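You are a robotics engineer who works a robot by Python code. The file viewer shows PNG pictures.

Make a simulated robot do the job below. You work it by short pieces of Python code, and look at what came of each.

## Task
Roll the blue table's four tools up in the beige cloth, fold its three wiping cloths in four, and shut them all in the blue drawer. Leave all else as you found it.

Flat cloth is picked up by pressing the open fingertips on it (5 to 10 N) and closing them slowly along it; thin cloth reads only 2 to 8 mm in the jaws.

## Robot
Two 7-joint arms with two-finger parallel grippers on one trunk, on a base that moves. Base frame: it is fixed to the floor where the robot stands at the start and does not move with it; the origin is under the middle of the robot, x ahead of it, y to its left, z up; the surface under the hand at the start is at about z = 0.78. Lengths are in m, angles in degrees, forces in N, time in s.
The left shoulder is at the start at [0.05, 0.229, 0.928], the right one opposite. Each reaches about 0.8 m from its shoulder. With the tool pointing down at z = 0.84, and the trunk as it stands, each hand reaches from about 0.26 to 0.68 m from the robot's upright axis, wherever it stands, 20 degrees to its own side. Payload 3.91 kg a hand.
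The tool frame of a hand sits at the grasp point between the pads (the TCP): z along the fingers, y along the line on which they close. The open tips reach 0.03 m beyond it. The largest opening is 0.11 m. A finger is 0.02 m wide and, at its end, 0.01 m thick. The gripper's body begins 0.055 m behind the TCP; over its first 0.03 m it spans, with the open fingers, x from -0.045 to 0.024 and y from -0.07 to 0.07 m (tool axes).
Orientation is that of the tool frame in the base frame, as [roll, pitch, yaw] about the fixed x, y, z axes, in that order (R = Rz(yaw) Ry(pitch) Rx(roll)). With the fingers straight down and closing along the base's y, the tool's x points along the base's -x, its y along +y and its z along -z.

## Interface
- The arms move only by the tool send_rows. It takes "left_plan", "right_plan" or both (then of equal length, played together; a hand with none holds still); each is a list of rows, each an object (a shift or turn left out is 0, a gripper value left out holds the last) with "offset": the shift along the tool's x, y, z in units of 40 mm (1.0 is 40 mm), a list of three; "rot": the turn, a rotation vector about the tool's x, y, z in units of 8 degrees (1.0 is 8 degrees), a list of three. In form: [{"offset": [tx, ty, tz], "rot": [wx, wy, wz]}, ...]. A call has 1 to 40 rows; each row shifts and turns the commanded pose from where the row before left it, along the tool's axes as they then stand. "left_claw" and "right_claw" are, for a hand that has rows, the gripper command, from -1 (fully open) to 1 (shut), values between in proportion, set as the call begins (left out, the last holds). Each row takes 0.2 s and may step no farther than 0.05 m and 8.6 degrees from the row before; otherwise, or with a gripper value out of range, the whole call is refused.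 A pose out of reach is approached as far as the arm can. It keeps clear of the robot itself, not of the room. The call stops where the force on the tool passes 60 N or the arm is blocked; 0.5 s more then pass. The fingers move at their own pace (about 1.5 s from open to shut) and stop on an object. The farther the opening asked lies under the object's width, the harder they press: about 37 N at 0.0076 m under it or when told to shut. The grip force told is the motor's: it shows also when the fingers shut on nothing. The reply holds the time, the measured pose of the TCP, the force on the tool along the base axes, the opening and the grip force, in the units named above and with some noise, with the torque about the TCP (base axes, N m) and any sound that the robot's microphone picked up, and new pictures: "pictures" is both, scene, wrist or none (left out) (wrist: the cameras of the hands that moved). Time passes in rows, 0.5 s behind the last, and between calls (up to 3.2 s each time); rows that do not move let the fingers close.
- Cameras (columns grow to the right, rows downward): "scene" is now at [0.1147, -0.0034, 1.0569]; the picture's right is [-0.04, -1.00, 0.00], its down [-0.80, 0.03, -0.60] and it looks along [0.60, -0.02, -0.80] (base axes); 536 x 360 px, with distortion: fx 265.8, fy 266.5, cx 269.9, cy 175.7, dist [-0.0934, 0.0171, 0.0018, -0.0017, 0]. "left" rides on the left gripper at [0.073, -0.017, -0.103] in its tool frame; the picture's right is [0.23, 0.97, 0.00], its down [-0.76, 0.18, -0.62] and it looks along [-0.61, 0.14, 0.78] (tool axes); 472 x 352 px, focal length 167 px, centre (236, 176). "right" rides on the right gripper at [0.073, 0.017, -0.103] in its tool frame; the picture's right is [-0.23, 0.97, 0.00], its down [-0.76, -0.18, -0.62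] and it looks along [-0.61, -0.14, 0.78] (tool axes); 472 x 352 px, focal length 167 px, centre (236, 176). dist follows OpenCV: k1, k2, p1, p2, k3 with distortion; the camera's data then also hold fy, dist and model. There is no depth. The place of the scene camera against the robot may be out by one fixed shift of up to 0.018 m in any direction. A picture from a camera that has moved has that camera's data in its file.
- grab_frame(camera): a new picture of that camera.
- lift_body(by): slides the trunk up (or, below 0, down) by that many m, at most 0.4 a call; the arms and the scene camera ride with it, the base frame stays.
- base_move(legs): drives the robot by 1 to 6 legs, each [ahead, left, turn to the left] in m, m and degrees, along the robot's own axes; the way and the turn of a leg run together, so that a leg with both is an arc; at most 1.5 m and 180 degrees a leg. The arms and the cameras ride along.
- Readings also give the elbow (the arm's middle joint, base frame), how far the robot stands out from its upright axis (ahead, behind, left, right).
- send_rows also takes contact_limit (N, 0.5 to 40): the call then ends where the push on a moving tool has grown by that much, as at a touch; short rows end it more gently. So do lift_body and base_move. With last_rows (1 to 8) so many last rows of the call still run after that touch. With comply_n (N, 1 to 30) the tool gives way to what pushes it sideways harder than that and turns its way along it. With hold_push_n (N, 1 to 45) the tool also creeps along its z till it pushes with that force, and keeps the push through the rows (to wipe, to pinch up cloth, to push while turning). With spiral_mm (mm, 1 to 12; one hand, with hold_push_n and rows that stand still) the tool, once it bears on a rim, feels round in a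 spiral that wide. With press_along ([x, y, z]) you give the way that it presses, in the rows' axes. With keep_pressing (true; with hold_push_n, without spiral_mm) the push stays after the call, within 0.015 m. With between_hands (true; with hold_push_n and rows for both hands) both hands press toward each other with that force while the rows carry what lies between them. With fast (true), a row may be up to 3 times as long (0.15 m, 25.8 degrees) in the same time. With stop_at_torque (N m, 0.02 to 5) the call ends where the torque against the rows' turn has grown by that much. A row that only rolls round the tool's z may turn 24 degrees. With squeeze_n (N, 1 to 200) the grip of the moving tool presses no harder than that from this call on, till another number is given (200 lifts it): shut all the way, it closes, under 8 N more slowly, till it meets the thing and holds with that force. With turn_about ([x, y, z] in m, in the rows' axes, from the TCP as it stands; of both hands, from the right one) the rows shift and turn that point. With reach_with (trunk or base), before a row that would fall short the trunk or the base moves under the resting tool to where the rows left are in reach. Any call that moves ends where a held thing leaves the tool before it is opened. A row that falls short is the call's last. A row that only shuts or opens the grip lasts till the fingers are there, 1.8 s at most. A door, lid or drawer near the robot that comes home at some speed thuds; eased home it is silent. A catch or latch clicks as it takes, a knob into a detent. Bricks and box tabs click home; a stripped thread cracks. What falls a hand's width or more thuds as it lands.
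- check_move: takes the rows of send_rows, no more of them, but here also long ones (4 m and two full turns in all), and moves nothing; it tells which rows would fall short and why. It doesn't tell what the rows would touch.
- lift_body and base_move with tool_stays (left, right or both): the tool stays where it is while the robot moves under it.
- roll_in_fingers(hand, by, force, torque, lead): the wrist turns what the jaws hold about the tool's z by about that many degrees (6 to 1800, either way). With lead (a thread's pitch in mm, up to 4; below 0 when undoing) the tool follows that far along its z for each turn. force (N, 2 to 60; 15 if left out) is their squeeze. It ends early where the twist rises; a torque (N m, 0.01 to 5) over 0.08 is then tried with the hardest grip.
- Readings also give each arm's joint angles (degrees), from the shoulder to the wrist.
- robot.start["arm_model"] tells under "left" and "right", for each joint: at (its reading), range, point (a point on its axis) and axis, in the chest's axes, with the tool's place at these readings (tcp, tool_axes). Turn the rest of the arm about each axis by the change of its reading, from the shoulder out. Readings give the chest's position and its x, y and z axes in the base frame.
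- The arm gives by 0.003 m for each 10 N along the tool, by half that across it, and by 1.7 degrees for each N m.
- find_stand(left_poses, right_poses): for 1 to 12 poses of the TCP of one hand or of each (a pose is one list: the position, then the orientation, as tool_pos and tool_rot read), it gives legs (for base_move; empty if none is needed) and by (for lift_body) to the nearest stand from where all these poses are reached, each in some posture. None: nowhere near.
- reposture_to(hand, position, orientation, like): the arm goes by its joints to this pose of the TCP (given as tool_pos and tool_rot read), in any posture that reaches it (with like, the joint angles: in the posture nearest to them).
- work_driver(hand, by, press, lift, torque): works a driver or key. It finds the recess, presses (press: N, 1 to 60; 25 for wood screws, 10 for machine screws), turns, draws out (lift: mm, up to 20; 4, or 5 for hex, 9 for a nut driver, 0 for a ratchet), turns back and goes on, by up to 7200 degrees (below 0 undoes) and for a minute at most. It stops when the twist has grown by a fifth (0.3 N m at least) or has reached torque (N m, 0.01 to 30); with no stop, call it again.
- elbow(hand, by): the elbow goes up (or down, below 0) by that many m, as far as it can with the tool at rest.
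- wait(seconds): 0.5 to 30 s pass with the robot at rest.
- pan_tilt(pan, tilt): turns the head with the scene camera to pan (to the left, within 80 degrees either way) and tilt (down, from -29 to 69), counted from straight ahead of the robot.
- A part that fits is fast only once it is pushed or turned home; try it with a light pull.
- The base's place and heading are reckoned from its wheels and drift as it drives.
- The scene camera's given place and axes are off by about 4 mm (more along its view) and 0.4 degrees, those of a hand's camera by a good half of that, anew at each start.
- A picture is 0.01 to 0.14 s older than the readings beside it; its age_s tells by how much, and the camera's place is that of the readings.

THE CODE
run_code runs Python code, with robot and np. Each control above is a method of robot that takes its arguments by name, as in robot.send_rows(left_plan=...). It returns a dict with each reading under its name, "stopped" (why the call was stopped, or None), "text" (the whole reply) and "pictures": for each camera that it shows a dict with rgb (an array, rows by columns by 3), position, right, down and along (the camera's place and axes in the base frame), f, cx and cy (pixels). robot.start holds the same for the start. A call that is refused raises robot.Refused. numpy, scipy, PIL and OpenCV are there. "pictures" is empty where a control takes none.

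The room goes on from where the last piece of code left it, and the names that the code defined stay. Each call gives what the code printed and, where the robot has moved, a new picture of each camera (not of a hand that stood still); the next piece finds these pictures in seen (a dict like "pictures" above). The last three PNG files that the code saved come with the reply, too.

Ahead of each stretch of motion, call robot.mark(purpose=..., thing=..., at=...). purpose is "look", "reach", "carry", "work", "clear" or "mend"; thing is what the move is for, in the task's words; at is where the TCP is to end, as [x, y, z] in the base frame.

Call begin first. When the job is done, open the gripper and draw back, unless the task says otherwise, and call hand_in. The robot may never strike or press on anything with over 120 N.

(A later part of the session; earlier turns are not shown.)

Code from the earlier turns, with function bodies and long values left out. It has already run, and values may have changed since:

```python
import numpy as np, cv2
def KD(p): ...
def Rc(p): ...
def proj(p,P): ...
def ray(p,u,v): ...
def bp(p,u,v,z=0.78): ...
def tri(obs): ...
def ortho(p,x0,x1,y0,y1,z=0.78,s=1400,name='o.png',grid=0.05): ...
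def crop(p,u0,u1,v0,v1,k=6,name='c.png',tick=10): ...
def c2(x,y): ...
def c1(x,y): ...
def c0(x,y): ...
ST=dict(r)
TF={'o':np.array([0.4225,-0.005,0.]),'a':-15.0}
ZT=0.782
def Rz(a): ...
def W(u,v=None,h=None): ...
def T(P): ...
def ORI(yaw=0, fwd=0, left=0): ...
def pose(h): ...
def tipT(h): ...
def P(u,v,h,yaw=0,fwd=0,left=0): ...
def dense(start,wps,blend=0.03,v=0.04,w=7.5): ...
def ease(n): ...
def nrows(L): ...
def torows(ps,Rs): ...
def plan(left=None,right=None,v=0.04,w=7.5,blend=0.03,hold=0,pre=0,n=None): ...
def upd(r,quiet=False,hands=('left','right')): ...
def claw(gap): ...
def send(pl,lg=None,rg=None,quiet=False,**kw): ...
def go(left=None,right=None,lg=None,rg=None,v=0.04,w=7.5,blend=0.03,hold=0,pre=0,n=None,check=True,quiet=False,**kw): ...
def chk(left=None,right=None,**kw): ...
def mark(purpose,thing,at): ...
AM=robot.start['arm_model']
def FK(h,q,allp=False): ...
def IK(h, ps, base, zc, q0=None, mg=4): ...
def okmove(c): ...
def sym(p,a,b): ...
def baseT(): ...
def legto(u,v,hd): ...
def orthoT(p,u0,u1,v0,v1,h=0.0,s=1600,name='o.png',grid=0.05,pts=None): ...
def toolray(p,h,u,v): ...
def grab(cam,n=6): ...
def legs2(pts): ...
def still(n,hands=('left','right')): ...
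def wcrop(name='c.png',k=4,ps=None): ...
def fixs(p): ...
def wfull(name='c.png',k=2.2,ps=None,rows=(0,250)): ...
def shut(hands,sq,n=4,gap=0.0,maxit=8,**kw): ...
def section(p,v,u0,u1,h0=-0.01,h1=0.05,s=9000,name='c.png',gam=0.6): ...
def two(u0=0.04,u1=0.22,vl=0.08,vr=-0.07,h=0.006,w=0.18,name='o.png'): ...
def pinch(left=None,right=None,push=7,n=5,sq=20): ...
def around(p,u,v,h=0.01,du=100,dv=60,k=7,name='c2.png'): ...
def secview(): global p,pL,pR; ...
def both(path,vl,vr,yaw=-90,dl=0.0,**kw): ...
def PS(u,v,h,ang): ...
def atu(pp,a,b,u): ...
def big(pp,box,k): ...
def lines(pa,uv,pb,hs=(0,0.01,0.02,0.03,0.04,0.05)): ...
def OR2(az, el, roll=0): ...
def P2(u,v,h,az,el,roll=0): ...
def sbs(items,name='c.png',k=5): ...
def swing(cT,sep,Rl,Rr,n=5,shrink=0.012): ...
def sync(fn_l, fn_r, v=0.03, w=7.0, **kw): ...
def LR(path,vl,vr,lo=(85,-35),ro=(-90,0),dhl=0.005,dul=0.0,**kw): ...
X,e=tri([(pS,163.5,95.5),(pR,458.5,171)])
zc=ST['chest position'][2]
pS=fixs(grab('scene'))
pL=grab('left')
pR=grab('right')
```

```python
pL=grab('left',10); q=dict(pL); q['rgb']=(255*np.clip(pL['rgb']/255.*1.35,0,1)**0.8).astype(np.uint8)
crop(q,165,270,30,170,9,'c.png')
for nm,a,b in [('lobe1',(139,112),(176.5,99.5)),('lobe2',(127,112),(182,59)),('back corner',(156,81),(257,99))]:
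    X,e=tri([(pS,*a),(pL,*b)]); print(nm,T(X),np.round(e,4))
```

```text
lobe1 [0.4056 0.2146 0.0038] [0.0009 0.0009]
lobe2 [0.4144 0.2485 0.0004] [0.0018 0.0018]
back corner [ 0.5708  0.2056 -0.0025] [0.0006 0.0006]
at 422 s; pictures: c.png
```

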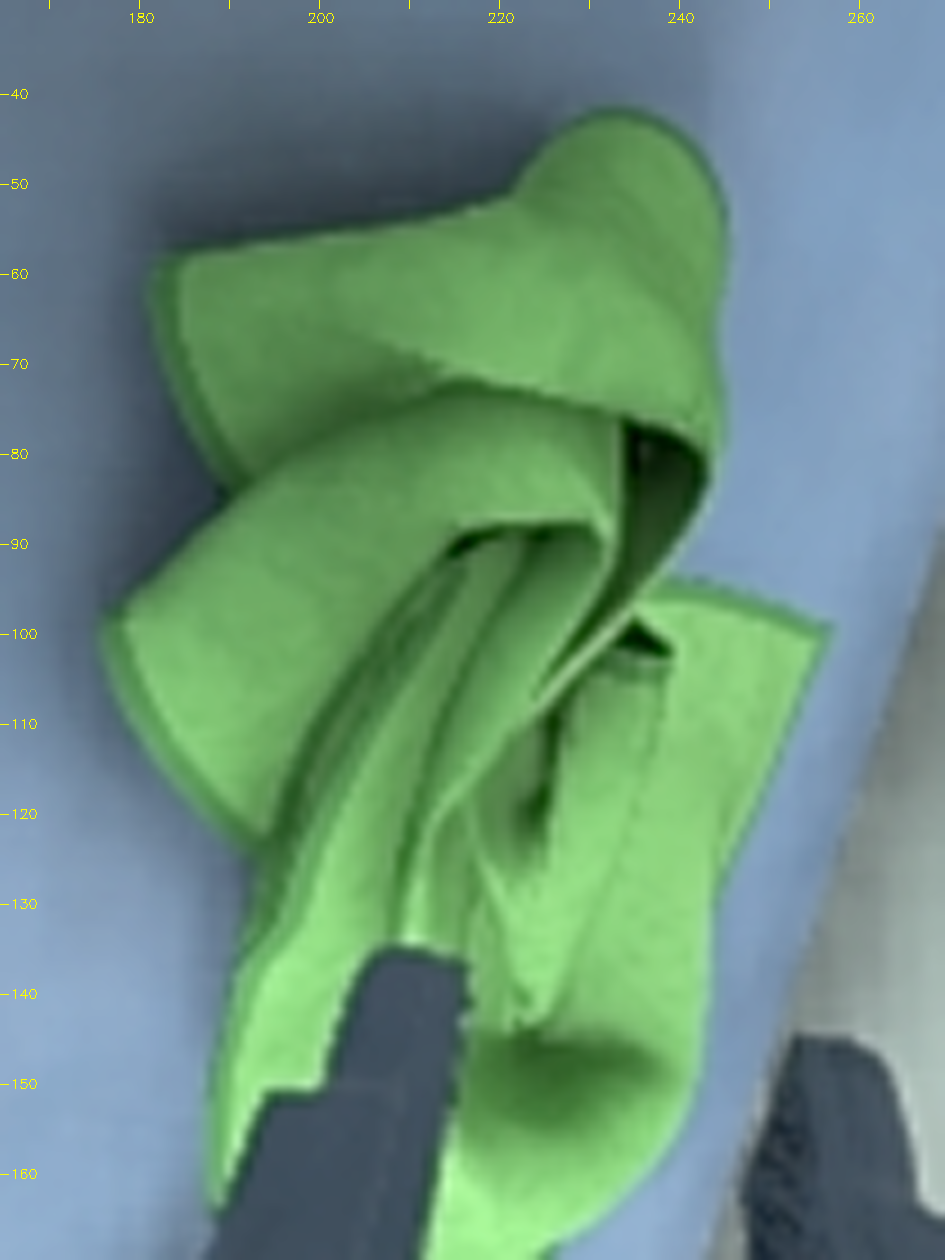

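```python
for h in (0.008,0.012,0.016,0.02,0.024): 
    X=bp(pR,236.5,129.7,ZT+h); print(h,T(X),proj(pS,X)[0].round(1))
print(T(pR['position']))
crop(pR,195,300,55,175,9,'c.png')
```

```text
0.008 [0.418  0.0503 0.008 ] [205.8 102.8]
0.012 [0.4126 0.0506 0.012 ] [205.2 102.6]
0.016 [0.4073 0.0509 0.016 ] [204.7 102.4]
0.02 [0.4019 0.0513 0.02  ] [204.1 102.1]
0.024 [0.3965 0.0516 0.024 ] [203.5 101.9]
[0.2536 0.0604 0.1308]
at 422 s; pictures: c.png
```

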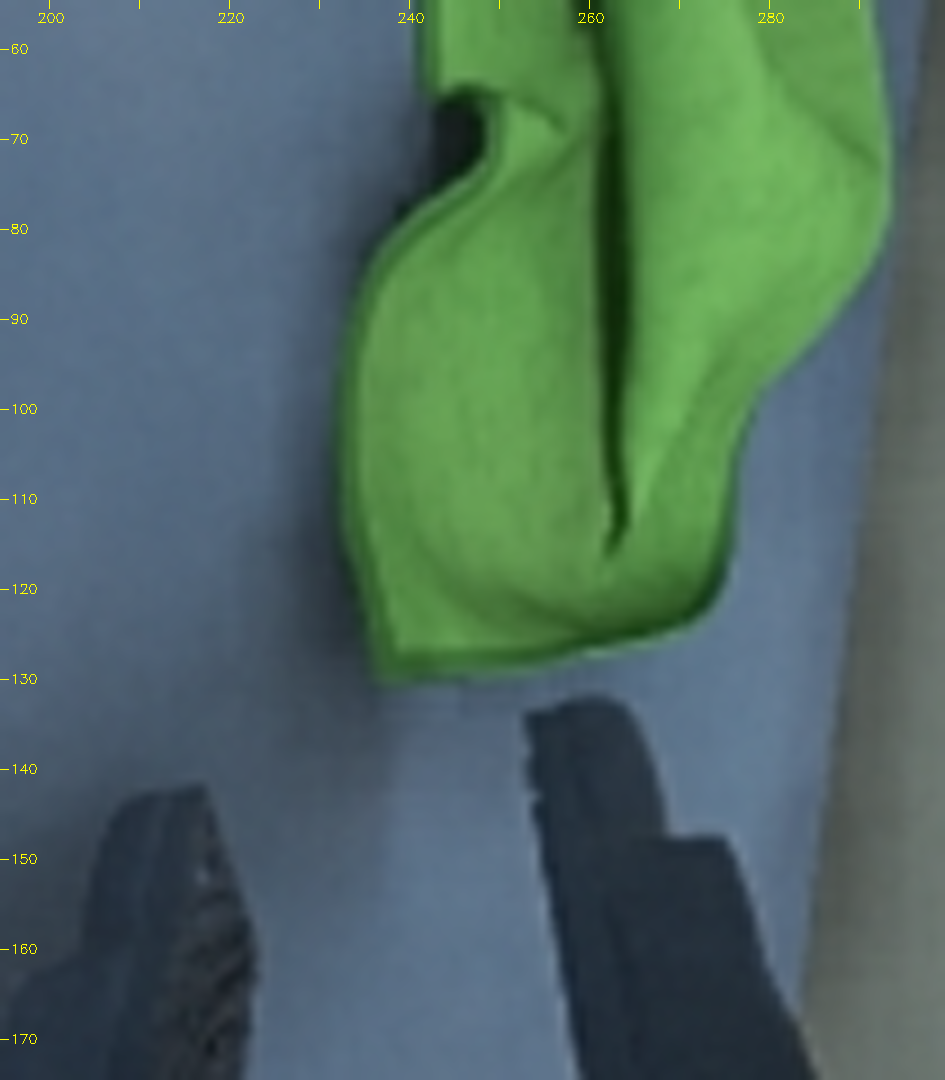

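```python
pR0=pR
go(right=[P2(0.390,0.045,0.025,25,35,90),P2(0.402,0.051,0.0225,25,35,90)],v=0.014,blend=0.005)
pR=grab('right'); crop(pR,195,300,55,185,8,'c.png')
```

```text
t 423.5 stopped: None
  right tip [0.4023 0.0503 0.0221] gap 0.0302 gf 0.1 F [-0.4, -0.2, 0.4] q [88.1, 3.0, -105.0, 61.1, -132.8, 35.6, -27.4]
   ["right joints allow a turn about the tool's z of: [240.0, -180.0]"]
at 424 s; pictures: scene, right, c.png
```

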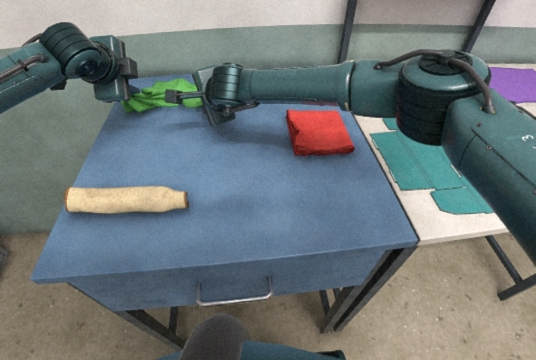

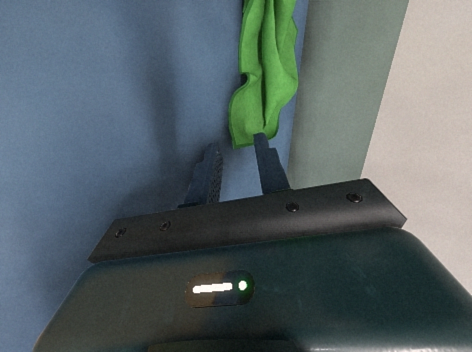

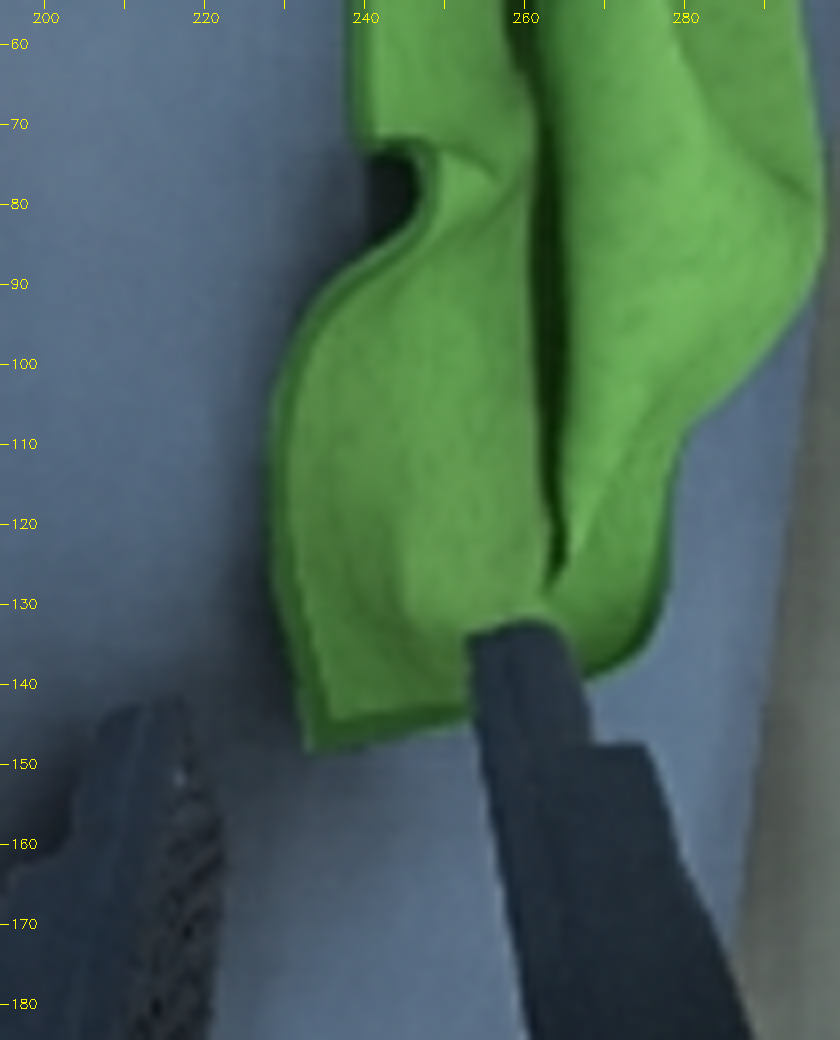

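```python
X,e=tri([(pR0,236.3,130.2),(pR,232.8,148.3)]); print(T(X),np.round(e,4))
X,e=tri([(pR0,245,64.5),(pR,243,72)]); print(T(X),np.round(e,4))
for h in (0.008,0.012,0.016,0.02): print(h,T(bp(pR,232.8,148.3,ZT+h)),T(bp(pR0,236.3,130.2,ZT+h)))
```

```text
[0.4057 0.0505 0.0165] [0.0003 0.0003]
[0.4241 0.1178 0.0119] [0. 0.]
0.008 [0.4161 0.0486 0.008 ] [0.4176 0.0497 0.008 ]
0.012 [0.4109 0.0496 0.012 ] [0.4123 0.0501 0.012 ]
0.016 [0.4058 0.0505 0.016 ] [0.4069 0.0504 0.016 ]
0.02 [0.4007 0.0515 0.02  ] [0.4016 0.0508 0.02  ]
at 424 s; pictures: none, as the robot has not moved
```

```python
go(right=[P2(0.412,0.053,0.0208,25,35,90),P2(0.427,0.058,0.0208,25,35,90)],v=0.008,blend=0.004)
pR1=grab('right',4)
go(right=[P2(0.425,0.0575,0.016,25,35,90)],rg=0.0,squeeze_n=25,n=3,quiet=True)
shut(['right'],25,n=1)
pR=grab('right'); sbs([(pR1,W(0.42,0.06,0.016),50,55),(pR,W(0.42,0.06,0.016),50,55)],k=7)
```

```text
t 424.8 stopped: None
  right tip [0.4261 0.0578 0.0209] gap 0.0302 gf 0.1 F [-0.3, -0.1, 0.0] q [87.1, -2.3, -104.9, 49.3, -124.5, 32.1, -37.1]
   ["right joints allow a turn about the tool's z of: [240.0, -150.0]"]
shut [('right', 0.0018, 22.3, array([0.4254, 0.0572, 0.0164]), [-0.9, -0.1, 0.2])]
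at 427 s; pictures: scene, right, c.png
```

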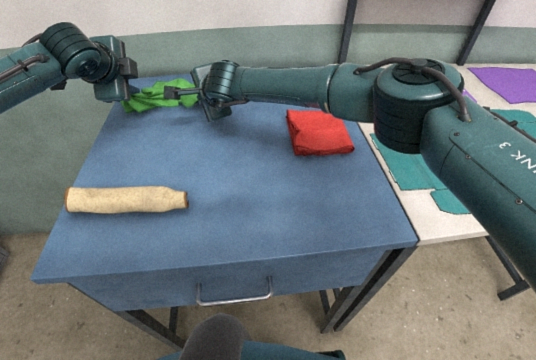

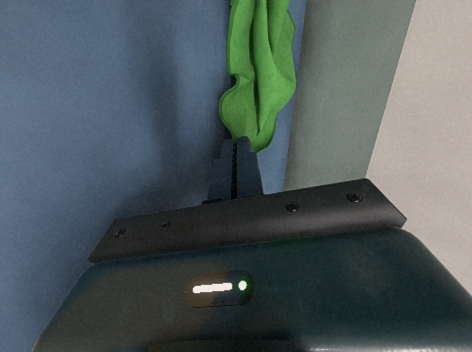

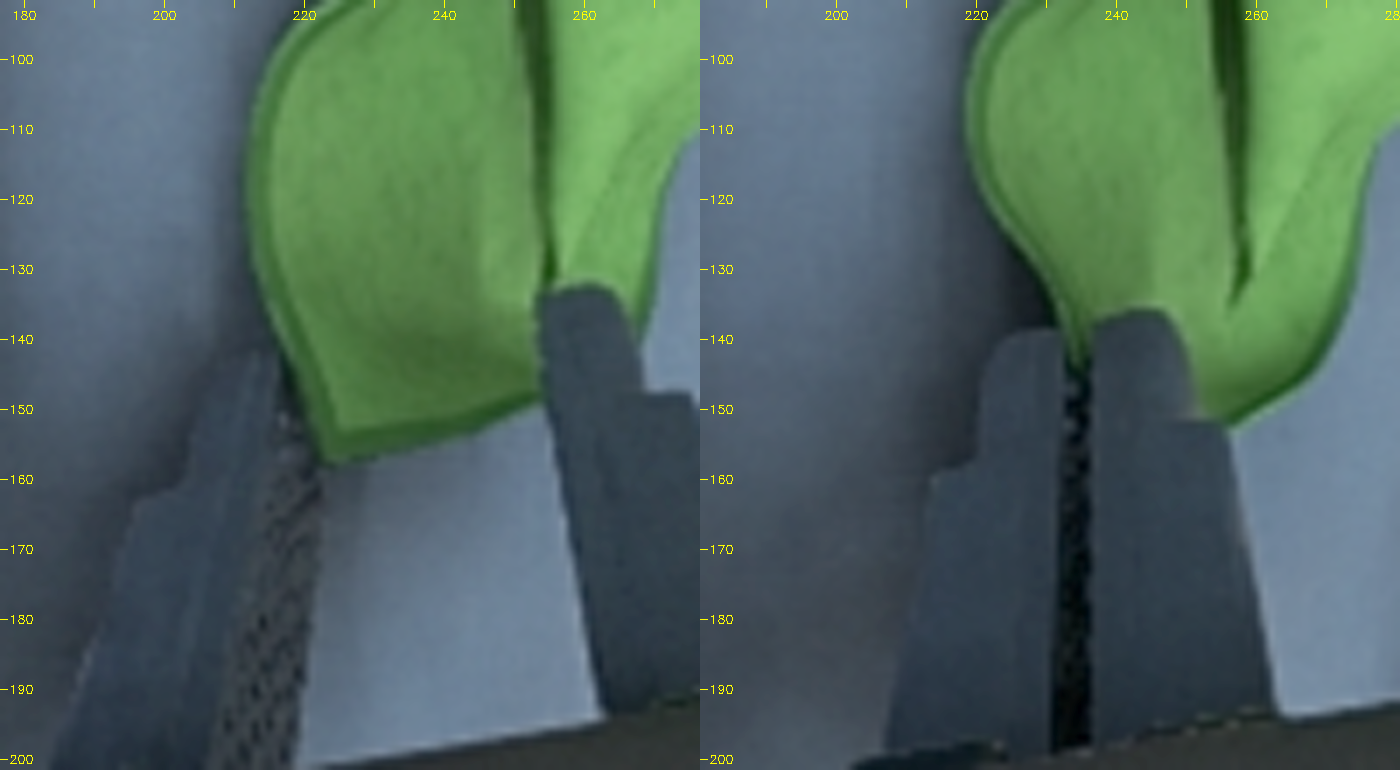

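```python
mark('carry','green wiping cloth',P(0.26,-0.04,0.42,-90,50))
Lw=[P2(0.33,0.24,0.12,-10,40,100),P2(0.22,0.17,0.16,-45,25,150),P2(0.19,0.12,0.17,-60,15,180)]
Rw=[P2(0.425,0.065,0.07,22,35,90),P2(0.41,0.075,0.19,15,35,90),P2(0.37,0.05,0.31,8,35,90),P(0.26,-0.04,0.42,-90,50)]
print(IK('left',Lw[-1],baseT(),zc),IK('right',Rw[-1],baseT(),zc))
go(left=Lw[:1],right=Rw[:2],v=0.025,blend=0.02)
pS=fixs(grab('scene',4)); pL=grab('left',4); pR=grab('right',4); wfull('w.png')
```

```text
(array([ 108.,   76., -112.,  119.,  -28.,   19.,  -63.]), 0.0) (array([132.,  10., -87.,  72., -98.,  89., -28.]), 0.0)
t 429.1 stopped: None
  left tip [0.33   0.2403 0.1209] gap 0.0299 gf 0.1 F [1.3, -1.5, -0.4] q [87.4, 60.1, -81.4, 101.9, 60.6, -55.3, -60.0]
  right tip [0.409  0.0758 0.1897] gap 0.0018 gf 22.2 F [-0.6, 0.3, -0.3] q [104.0, -6.4, -98.9, 51.1, -115.5, 52.4, -34.2]
   ["left joints allow a turn about the tool's z of: [120.0, -310.0]", "right joints allow a turn about the tool's z of: [230.0, -140.0]"]
at 430 s; pictures: scene, right, left, w.png
```

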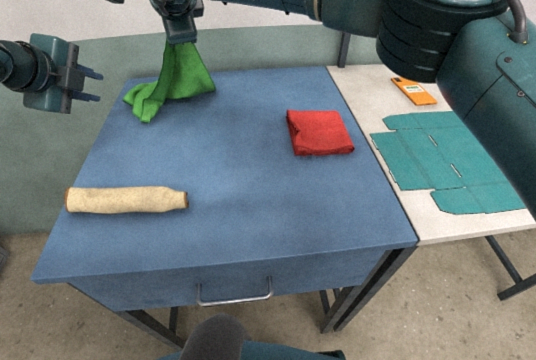

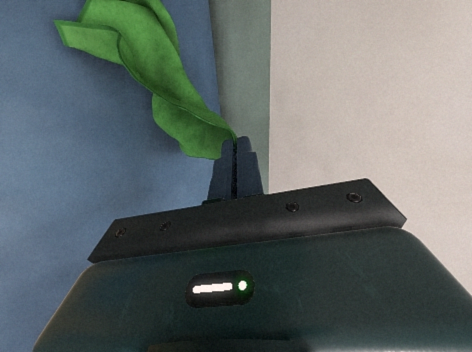

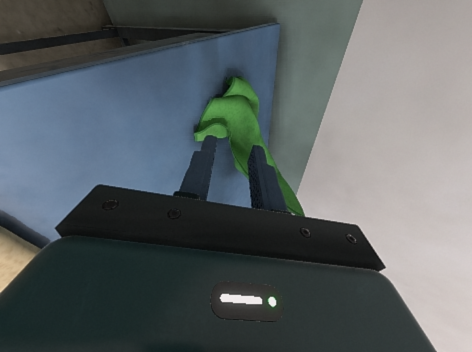

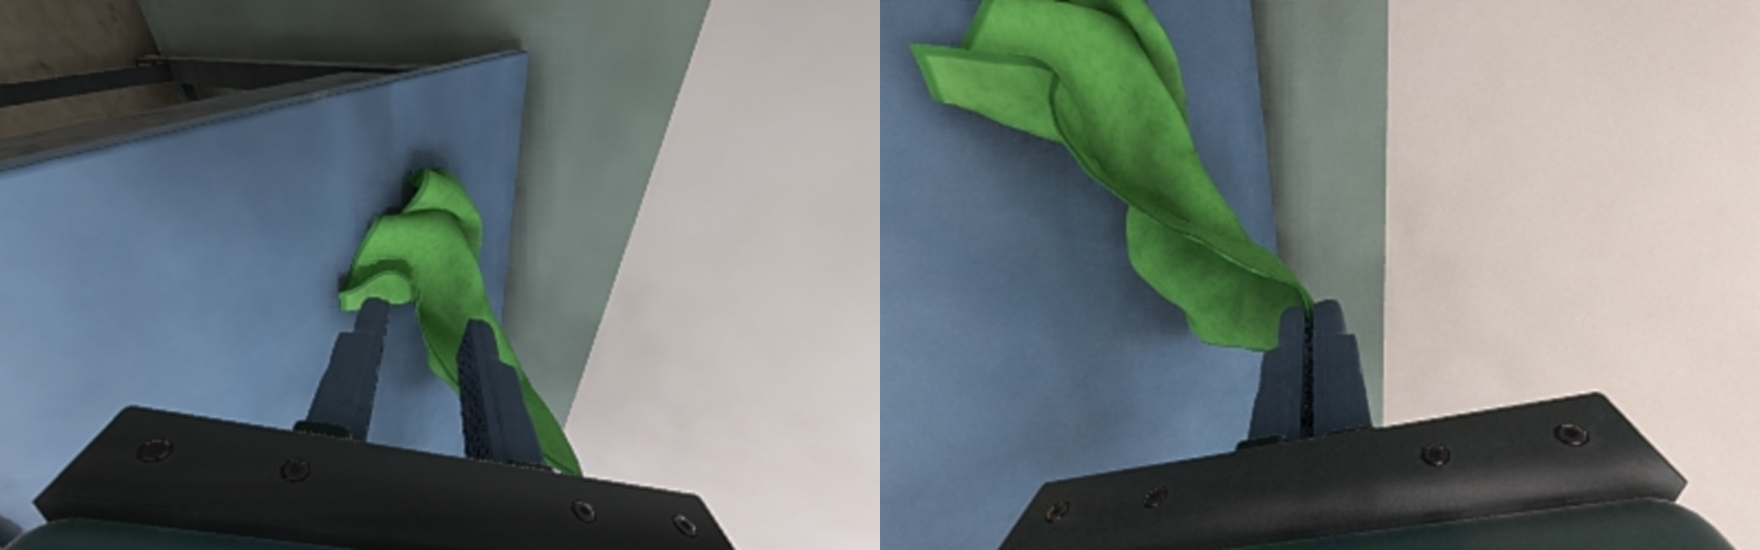

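```python
Lw=[P2(0.27,0.20,0.15,-35,28,140),P2(0.235,0.14,0.17,-52,15,180)]
Rw=[P2(0.39,0.06,0.30,8,35,90),P(0.29,-0.02,0.42,-90,50)]
print(IK('left',Lw[-1],baseT(),zc),IK('right',Rw[-1],baseT(),zc))
go(left=Lw,right=Rw,v=0.028,w=8,blend=0.03)
r=upd(robot.pan_tilt(pan=0,tilt=35),True)
pS=fixs(grab('scene',6)); pL=grab('left',6); pR=grab('right',4); wfull('w.png'); crop(pS,150,400,0,260,5,'s.png')
```

```text
(array([ 126.,   69., -134.,  115.,   -1.,   11.,  -85.]), 0.0) (array([131.,   3., -87.,  61., -99.,  87., -33.]), 0.0)
Traceback (most recent call last):
  File "code116", line 4, in <module>
    go(left=Lw,right=Rw,v=0.028,w=8,blend=0.03)
    ~~^^^^^^^^^^^^^^^^^^^^^^^^^^^^^^^^^^^^^^^^^
  File "code6", line 82, in go
    if not okmove(c): raise RuntimeError('check: '+c['text'])
                      ^^^^^^^^^^^^^^^^^^^^^^^^^^^^^^^^^^^^^^^
RuntimeError: check: left hand would fall short: row 13, 14, 15 (row 13: joint 7 at its end (1 is at the shoulder); short by 0.007 m and 6.0 degrees; another posture of the arm reaches the last pose; with reach_with the robot looks for a place from which the rows are in reach)
at 430 s; pictures: scene
```

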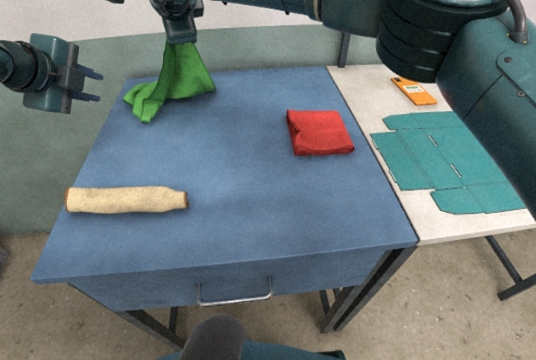

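```python
Lw=[P2(0.245,0.15,0.17,-60,35,0)]
print(IK('left',Lw[-1],baseT(),zc))
go(left=Lw,right=Rw,v=0.028,w=8,blend=0.03)
r=upd(robot.pan_tilt(pan=0,tilt=35),True)
pS=fixs(grab('scene',6)); pL=grab('left',6); pR=grab('right',4); wfull('w.png'); crop(pS,150,400,0,260,5,'s.png')
```

```text
(array([ 78.,  63., -63., 102., 110., -56., -26.]), 0.0)
t 432.6 stopped: None
  left tip [0.2445 0.1494 0.1697] gap 0.0299 gf 0.1 F [1.1, -1.0, 0.1] q [82.6, 63.9, -68.9, 101.3, 112.8, -54.4, -28.0]
  right tip [ 0.2896 -0.0205  0.4193] gap 0.0018 gf 22.3 F [-0.5, 0.2, -0.3] q [130.4, 3.0, -87.0, 60.0, -99.5, 87.2, -33.0]
   ["left joints allow a turn about the tool's z of: [140.0, -210.0]", "right joints allow a turn about the tool's z of: [210.0, -140.0]"]
at 438 s; pictures: scene, right, left, w.png, s.png
```

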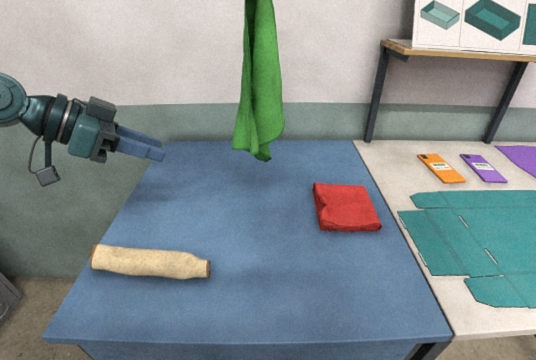

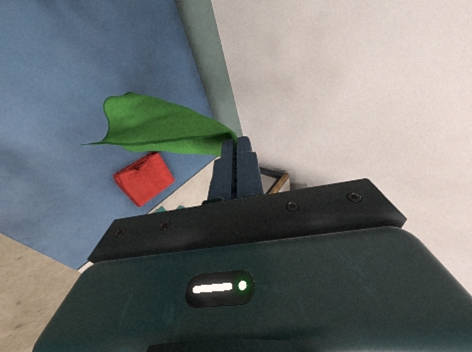

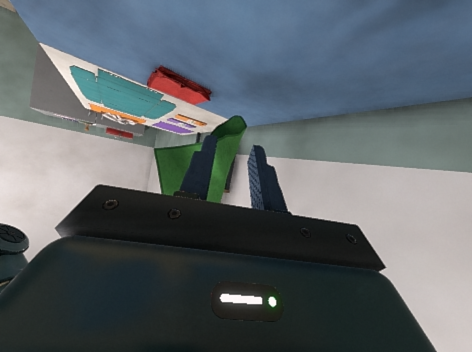

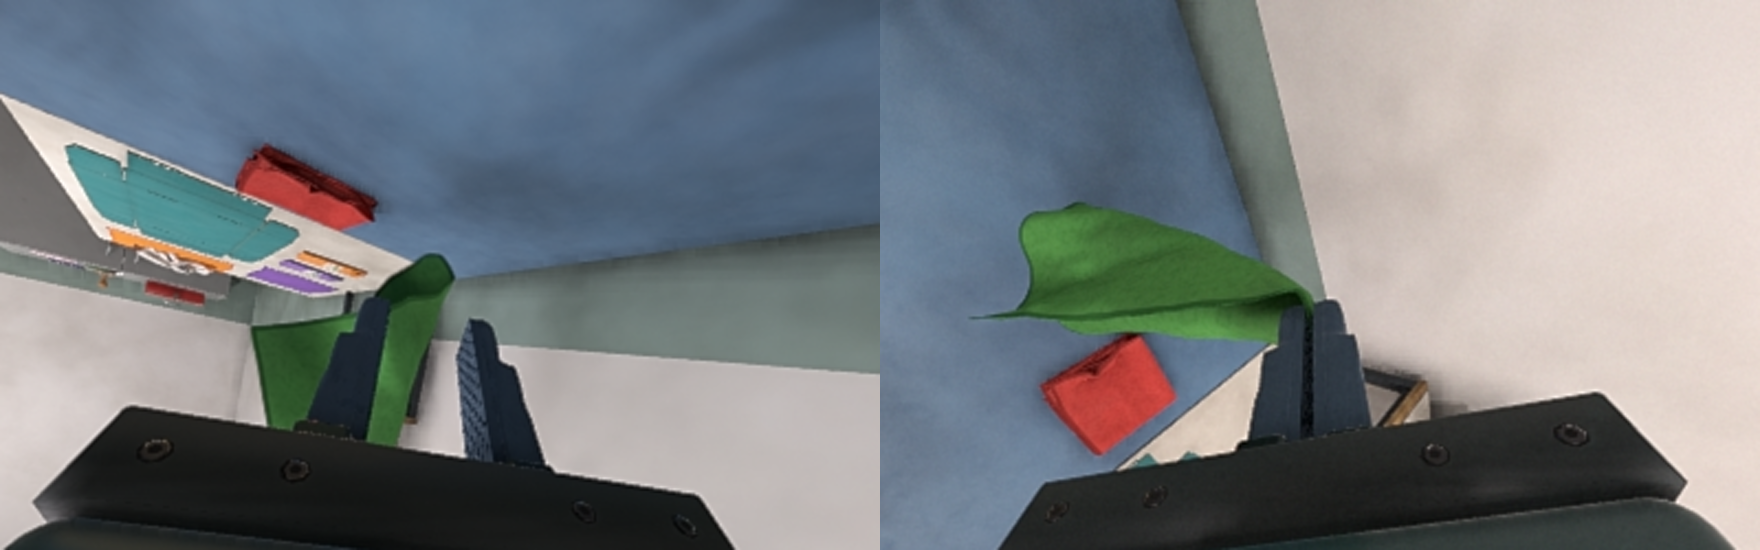

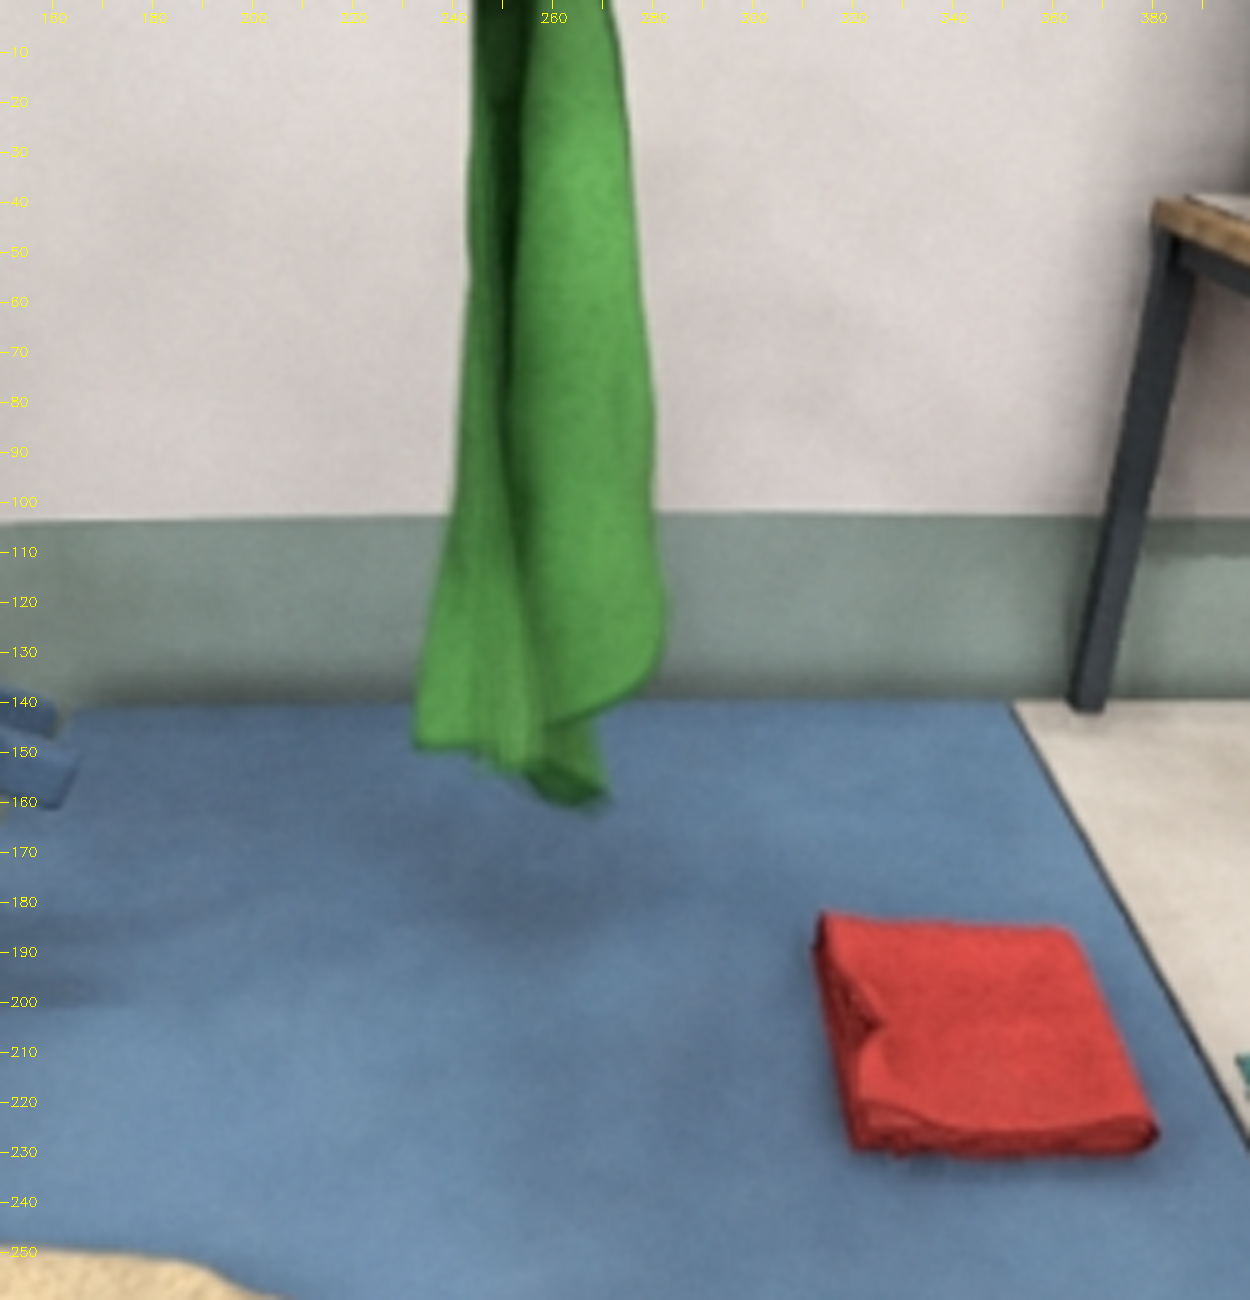

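```python
X,e=tri([(pS,232.5,149),(pL,154.1,147.8),(pR,80.5,144.2)]); c=T(X); print(c,np.round(e,4), 'hem len',np.linalg.norm(c-tipT('right')))
X,e=tri([(pL,154.1,147.8),(pR,80.5,144.2)]); print(T(X),np.round(e,4))
X,e=tri([(pL,154.1,147.8),(pS,232.5,149)]); print(T(X),np.round(e,4))
sbs([(pL,X,60,50),(pR,X,60,50),(pS,X,40,50)],k=5)
print(T(pR['position']),T(pL['position']),T(pS['position']))
# bottom hem direction: seen edge-on from above in the right camera
for px in [(80.5,144.2),(90,143.8),(100,143),(106,140),(107.5,130),(104,110)]:
    print(px,[T(bp(pR,*px,ZT+h)).round(3) for h in (c[2],c[2]-0.015)])
```

```text
[0.2072 0.0065 0.1847] [0.0144 0.0072 0.0139] hem len 0.24981696591785263
[ 0.2086 -0.0089  0.1773] [0.0003 0.0003]
[0.2064 0.02   0.1832] [0.0059 0.0059]
[0.1982 0.0534 0.5181] [0.1552 0.2719 0.1848] [-0.1531 -0.0358  0.3914]
(80.5, 144.2) [array([ 0.208, -0.008,  0.185]), array([ 0.209, -0.01 ,  0.17 ])]
(90, 143.8) [array([ 0.218, -0.012,  0.185]), array([ 0.219, -0.015,  0.17 ])]
(100, 143) [array([ 0.229, -0.017,  0.185]), array([ 0.23, -0.02,  0.17])]
(106, 140) [array([ 0.238, -0.017,  0.185]), array([ 0.24, -0.02,  0.17])]
(107.5, 130) [array([ 0.249, -0.005,  0.185]), array([ 0.251, -0.008,  0.17 ])]
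(104, 110) [array([0.262, 0.021, 0.185]), array([0.265, 0.02 , 0.17 ])]
at 438 s; pictures: c.png
```

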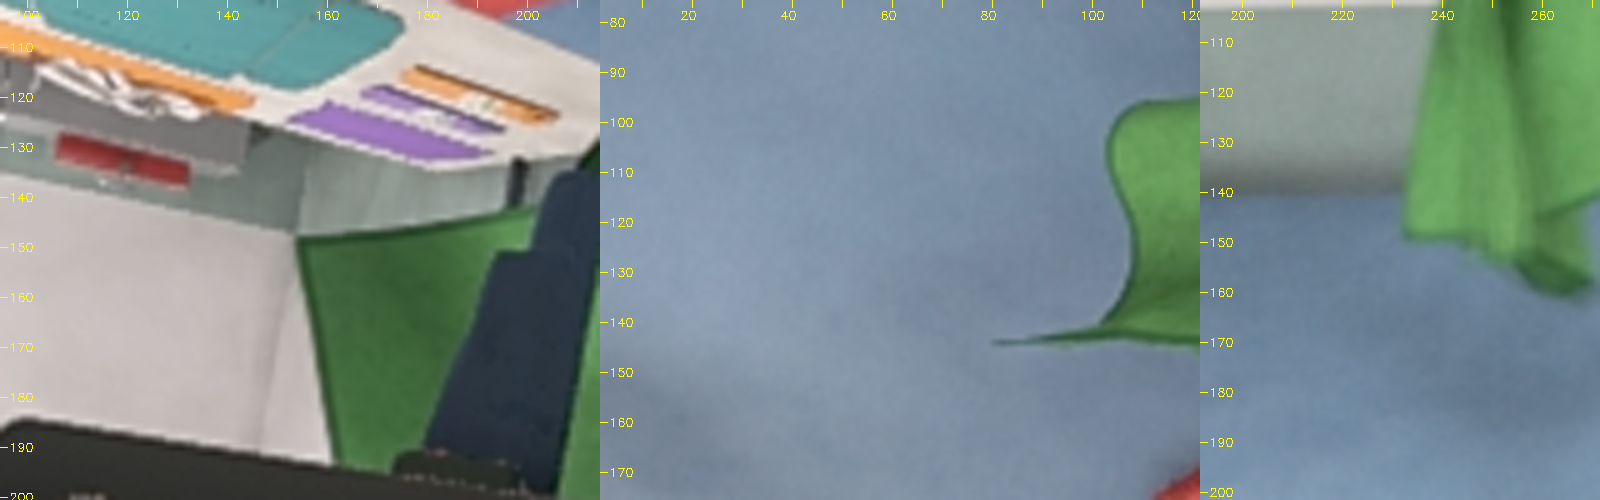

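```python
c=np.array([0.2086,-0.0089,0.1773])
print(np.array(AM['left']['range']).tolist())
for du,dv in [(0,0),(0.05,0.03)]:
  for az,el in [(-20,15),(-20,30),(-35,15),(-35,30),(-50,20)]:
    d=np.array([np.cos(np.radians(az)),np.sin(np.radians(az)),0])
    g=c+[du,dv,0.01]
    print(du,az,el,IK('left',P2(*(g-0.04*d),az,el,0),baseT(),zc),IK('left',P2(*(g+0.02*d),az,el,0),baseT(),zc))
for az in (0,-15,-30):
    print(az,IK('right',P2(0.34,0.0,0.42,az,40,90),baseT(),zc),IK('right',P2(0.32,-0.02,0.42,az,40,90),baseT(),zc))
```

```text
[[-66.0, 170.0], [-23.0, 147.0], [-147.0, 147.0], [2.0, 144.0], [-164.0, 164.0], [-115.0, 115.0], [-172.0, 172.0]]
0 -20 15 (array([ 59.,  31., -58., 140.,  11., -89.,  60.]), 2.2) (array([ 61.,  27., -58., 128.,  11., -81.,  57.]), 0.0)
0 -20 30 (array([ 79.,  33., -64., 134.,  38., -93.,  68.]), 0.0) (array([ 79.,  29., -66., 122.,  36., -85.,  63.]), 0.0)
0 -35 15 (array([ 50.,  41., -45., 139.,  28., -66.,  45.]), 0.0) (array([ 55.,  33., -49., 127.,  26., -63.,  42.]), 0.0)
0 -35 30 (array([ 76.,  45., -60., 133.,  50., -72.,  51.]), 0.0) (array([ 77.,  36., -63., 121.,  47., -70.,  48.]), 0.0)
0 -50 20 (array([ 65.,  55., -55., 130.,  59., -45.,  28.]), 0.0) (array([ 66.,  42., -56., 121.,  55., -48.,  27.]), 0.0)
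0.05 -20 15 (array([ 57.,  37., -52., 133.,  16., -77.,  55.]), 0.0) (array([ 60.,  31., -54., 120.,  16., -71.,  52.]), 0.0)
0.05 -20 30 (array([ 78.,  39., -63., 127.,  40., -82.,  60.]), 0.0) (array([ 79.,  33., -65., 114.,  39., -76.,  55.]), 0.0)
0.05 -35 15 (array([ 51.,  46., -43., 130.,  36., -56.,  38.]), 0.0) (array([ 56.,  36., -47., 118.,  34., -54.,  35.]), 0.0)
0.05 -35 30 (array([ 77.,  49., -61., 124.,  55., -63.,  42.]), 0.0) (array([ 79.,  39., -64., 112.,  53., -61.,  39.]), 0.0)
0.05 -50 20 (array([ 72.,  58., -62., 119.,  73., -36.,  15.]), 0.0) (array([ 73.,  46., -64., 110.,  67., -38.,  17.]), 0.0)
0 (array([ 128.,   -8.,  -88.,   38., -100.,   82.,  -44.]), 0.0) (array([ 129.,   -0.,  -88.,   51., -100.,   84.,  -38.]), 0.0)
-15 (array([ 128.,  -19.,  -90.,   22., -106.,   88.,  -38.]), 6.8) (array([ 130.,  -11.,  -92.,   37., -102.,   91.,  -32.]), 0.0)
-30 (array([ 127.,  -19.,  -90.,   26., -112.,   96.,  -25.]), 37.3) (array([ 128.,  -19.,  -90.,   25., -111.,   99.,  -26.]), 16.1)
at 438 s; pictures: none, as the robot has not moved
```

```python
az,el=-28,18
Rg=OR2(az,el,0); d3=Rz(-TF['a']).apply(Rg.apply([0,0,1])); up=-Rz(-TF['a']).apply(Rg.apply([1,0,0])); print(d3,up)
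g=c+0.010*up
mark('reach','green wiping cloth',P2(*(g+0.02*d3),az,el,0))
go(left=[P2(0.185,0.08,0.19,-42,25,0),P2(*(g-0.045*d3),az,el,0),P2(*(g-0.02*d3),az,el,0)],v=0.028,blend=0.012)
pS=fixs(grab('scene',4)); pL=grab('left',5); pR=grab('right',5)
sbs([(pL,W(*c),55,50),(pR,W(*c),55,50),(pS,W(*c),55,50)],k=5)
```

```text
[ 0.8397 -0.4465 -0.309 ] [ 0.2728 -0.1451  0.9511]
t 440.3 stopped: None
  left tip [ 0.1949 -0.0018  0.1928] gap 0.0299 gf 0.1 F [1.7, -1.8, 0.0] q [80.1, 42.8, -73.9, 134.6, 25.7, -68.9, 69.4]
   ["left joints allow a turn about the tool's z of: [310.0, -170.0]"]
at 440 s; pictures: scene, left, c.png
```

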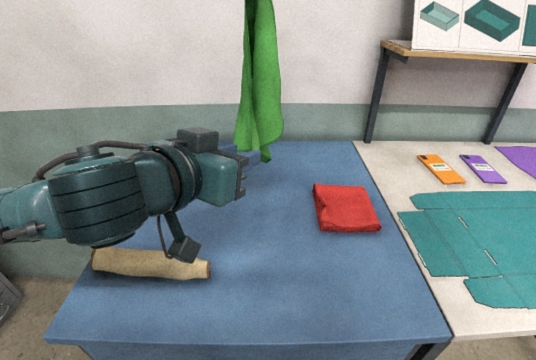

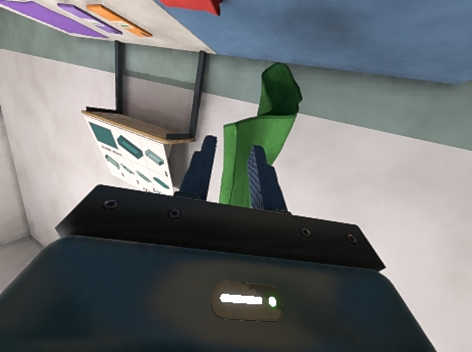

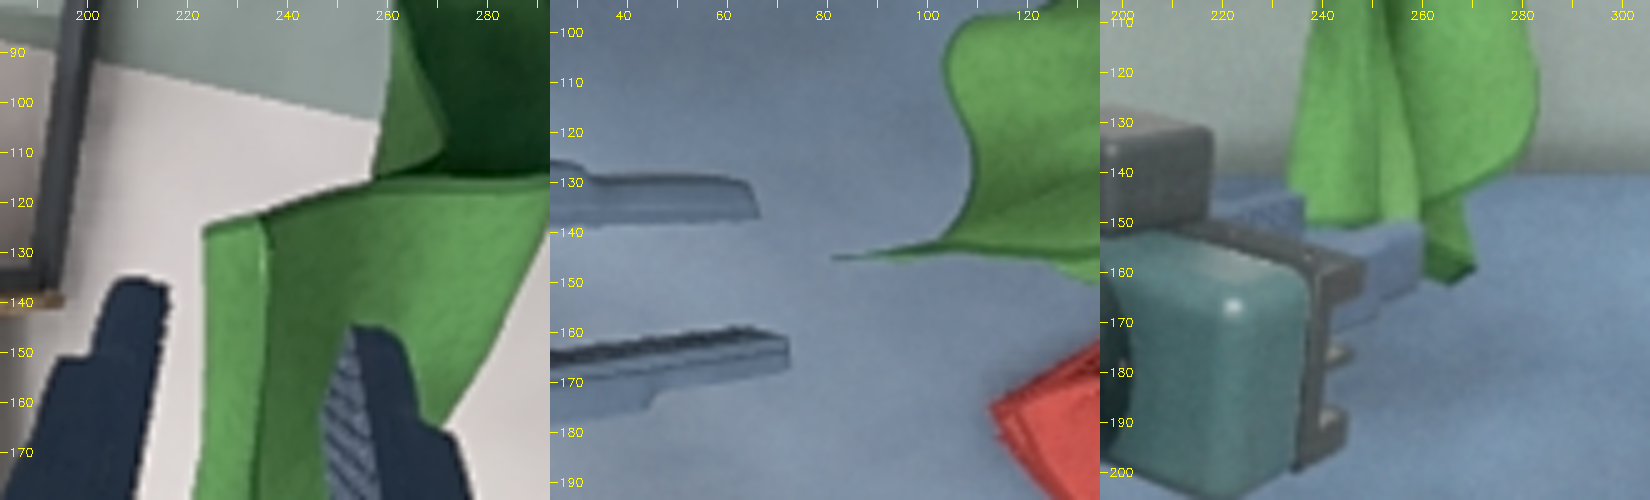

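```python
X,e=tri([(pL,234.5,123),(pR,81,145)]); c=T(X); print(c,np.round(e,4))
g=c+0.010*up+np.array([0.0005,0.001,0])
go(left=[P2(*(g+0.021*d3),az,el,0)],v=0.015,quiet=True)
shut(['left'],25,n=2)
pS=fixs(grab('scene',4)); pL=grab('left',5); pR=grab('right',5)
sbs([(pL,W(*c),55,50),(pR,W(*c),55,50),(pS,W(*c),55,50)],k=5)
print(np.linalg.norm(tipT('left')-tipT('right')))
```

```text
[ 0.2077 -0.0128  0.1709] [0.0015 0.0015]
shut [('left', 0.0018, 22.8, array([ 0.2284, -0.0222,  0.174 ]), [1.7, -1.8, 0.0])]
0.25271803838977686
at 443 s; pictures: scene, left, c.png
```

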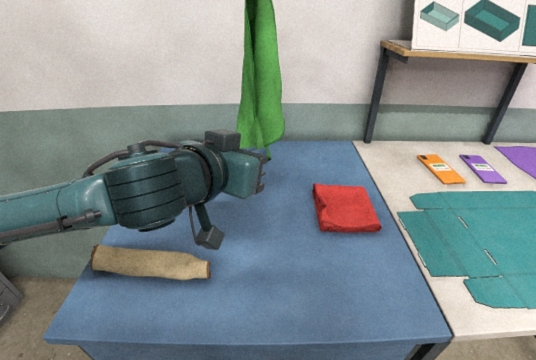

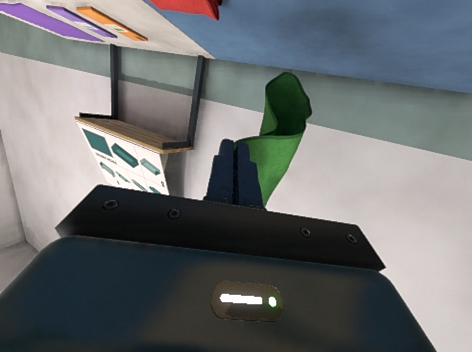

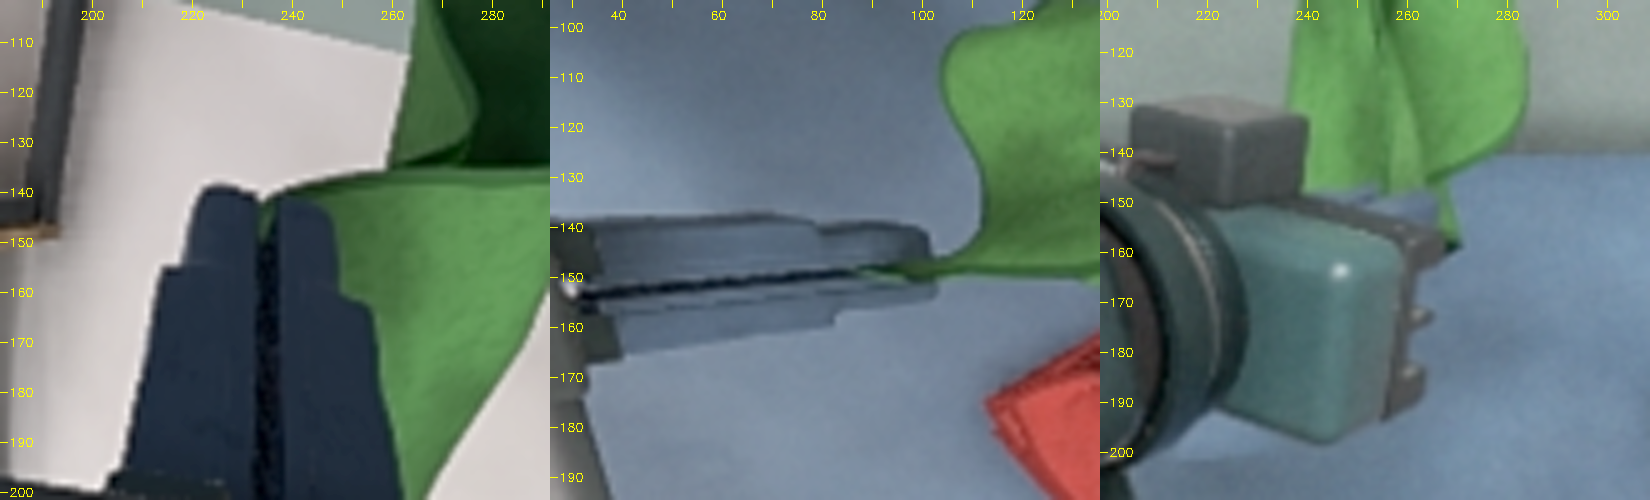

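```python
mark('work','green wiping cloth',P(0.15,-0.18,0.30,-90))
wl,wr=swing((0.15,-0.06,0.30),0.238,ORI(-90,10,-5),ORI(-90,10,15),n=8,shrink=0.02)
sync(wl,wr)
pS=fixs(grab('scene',5)); pL=grab('left',4); pR=grab('right',4); crop(pS,120,450,0,300,4,'c.png')
```

```text
t 446.7 stopped: None
  left tip [0.1499 0.06   0.3006] gap 0.0018 gf 22.9 F [0.2, -0.4, -0.6] q [122.3, 28.4, -81.3, 87.7, 112.0, -104.9, -24.2]
  right tip [ 0.1495 -0.1783  0.3004] gap 0.0018 gf 22.7 F [-0.3, 0.2, 0.2] q [117.6, 40.5, -75.7, 92.5, -66.4, 101.7, -29.0]
   ["left joints allow a turn about the tool's z of: [150.0, -230.0]", "right joints allow a turn about the tool's z of: [210.0, -140.0]"]
at 447 s; pictures: scene, right, left, c.png
```

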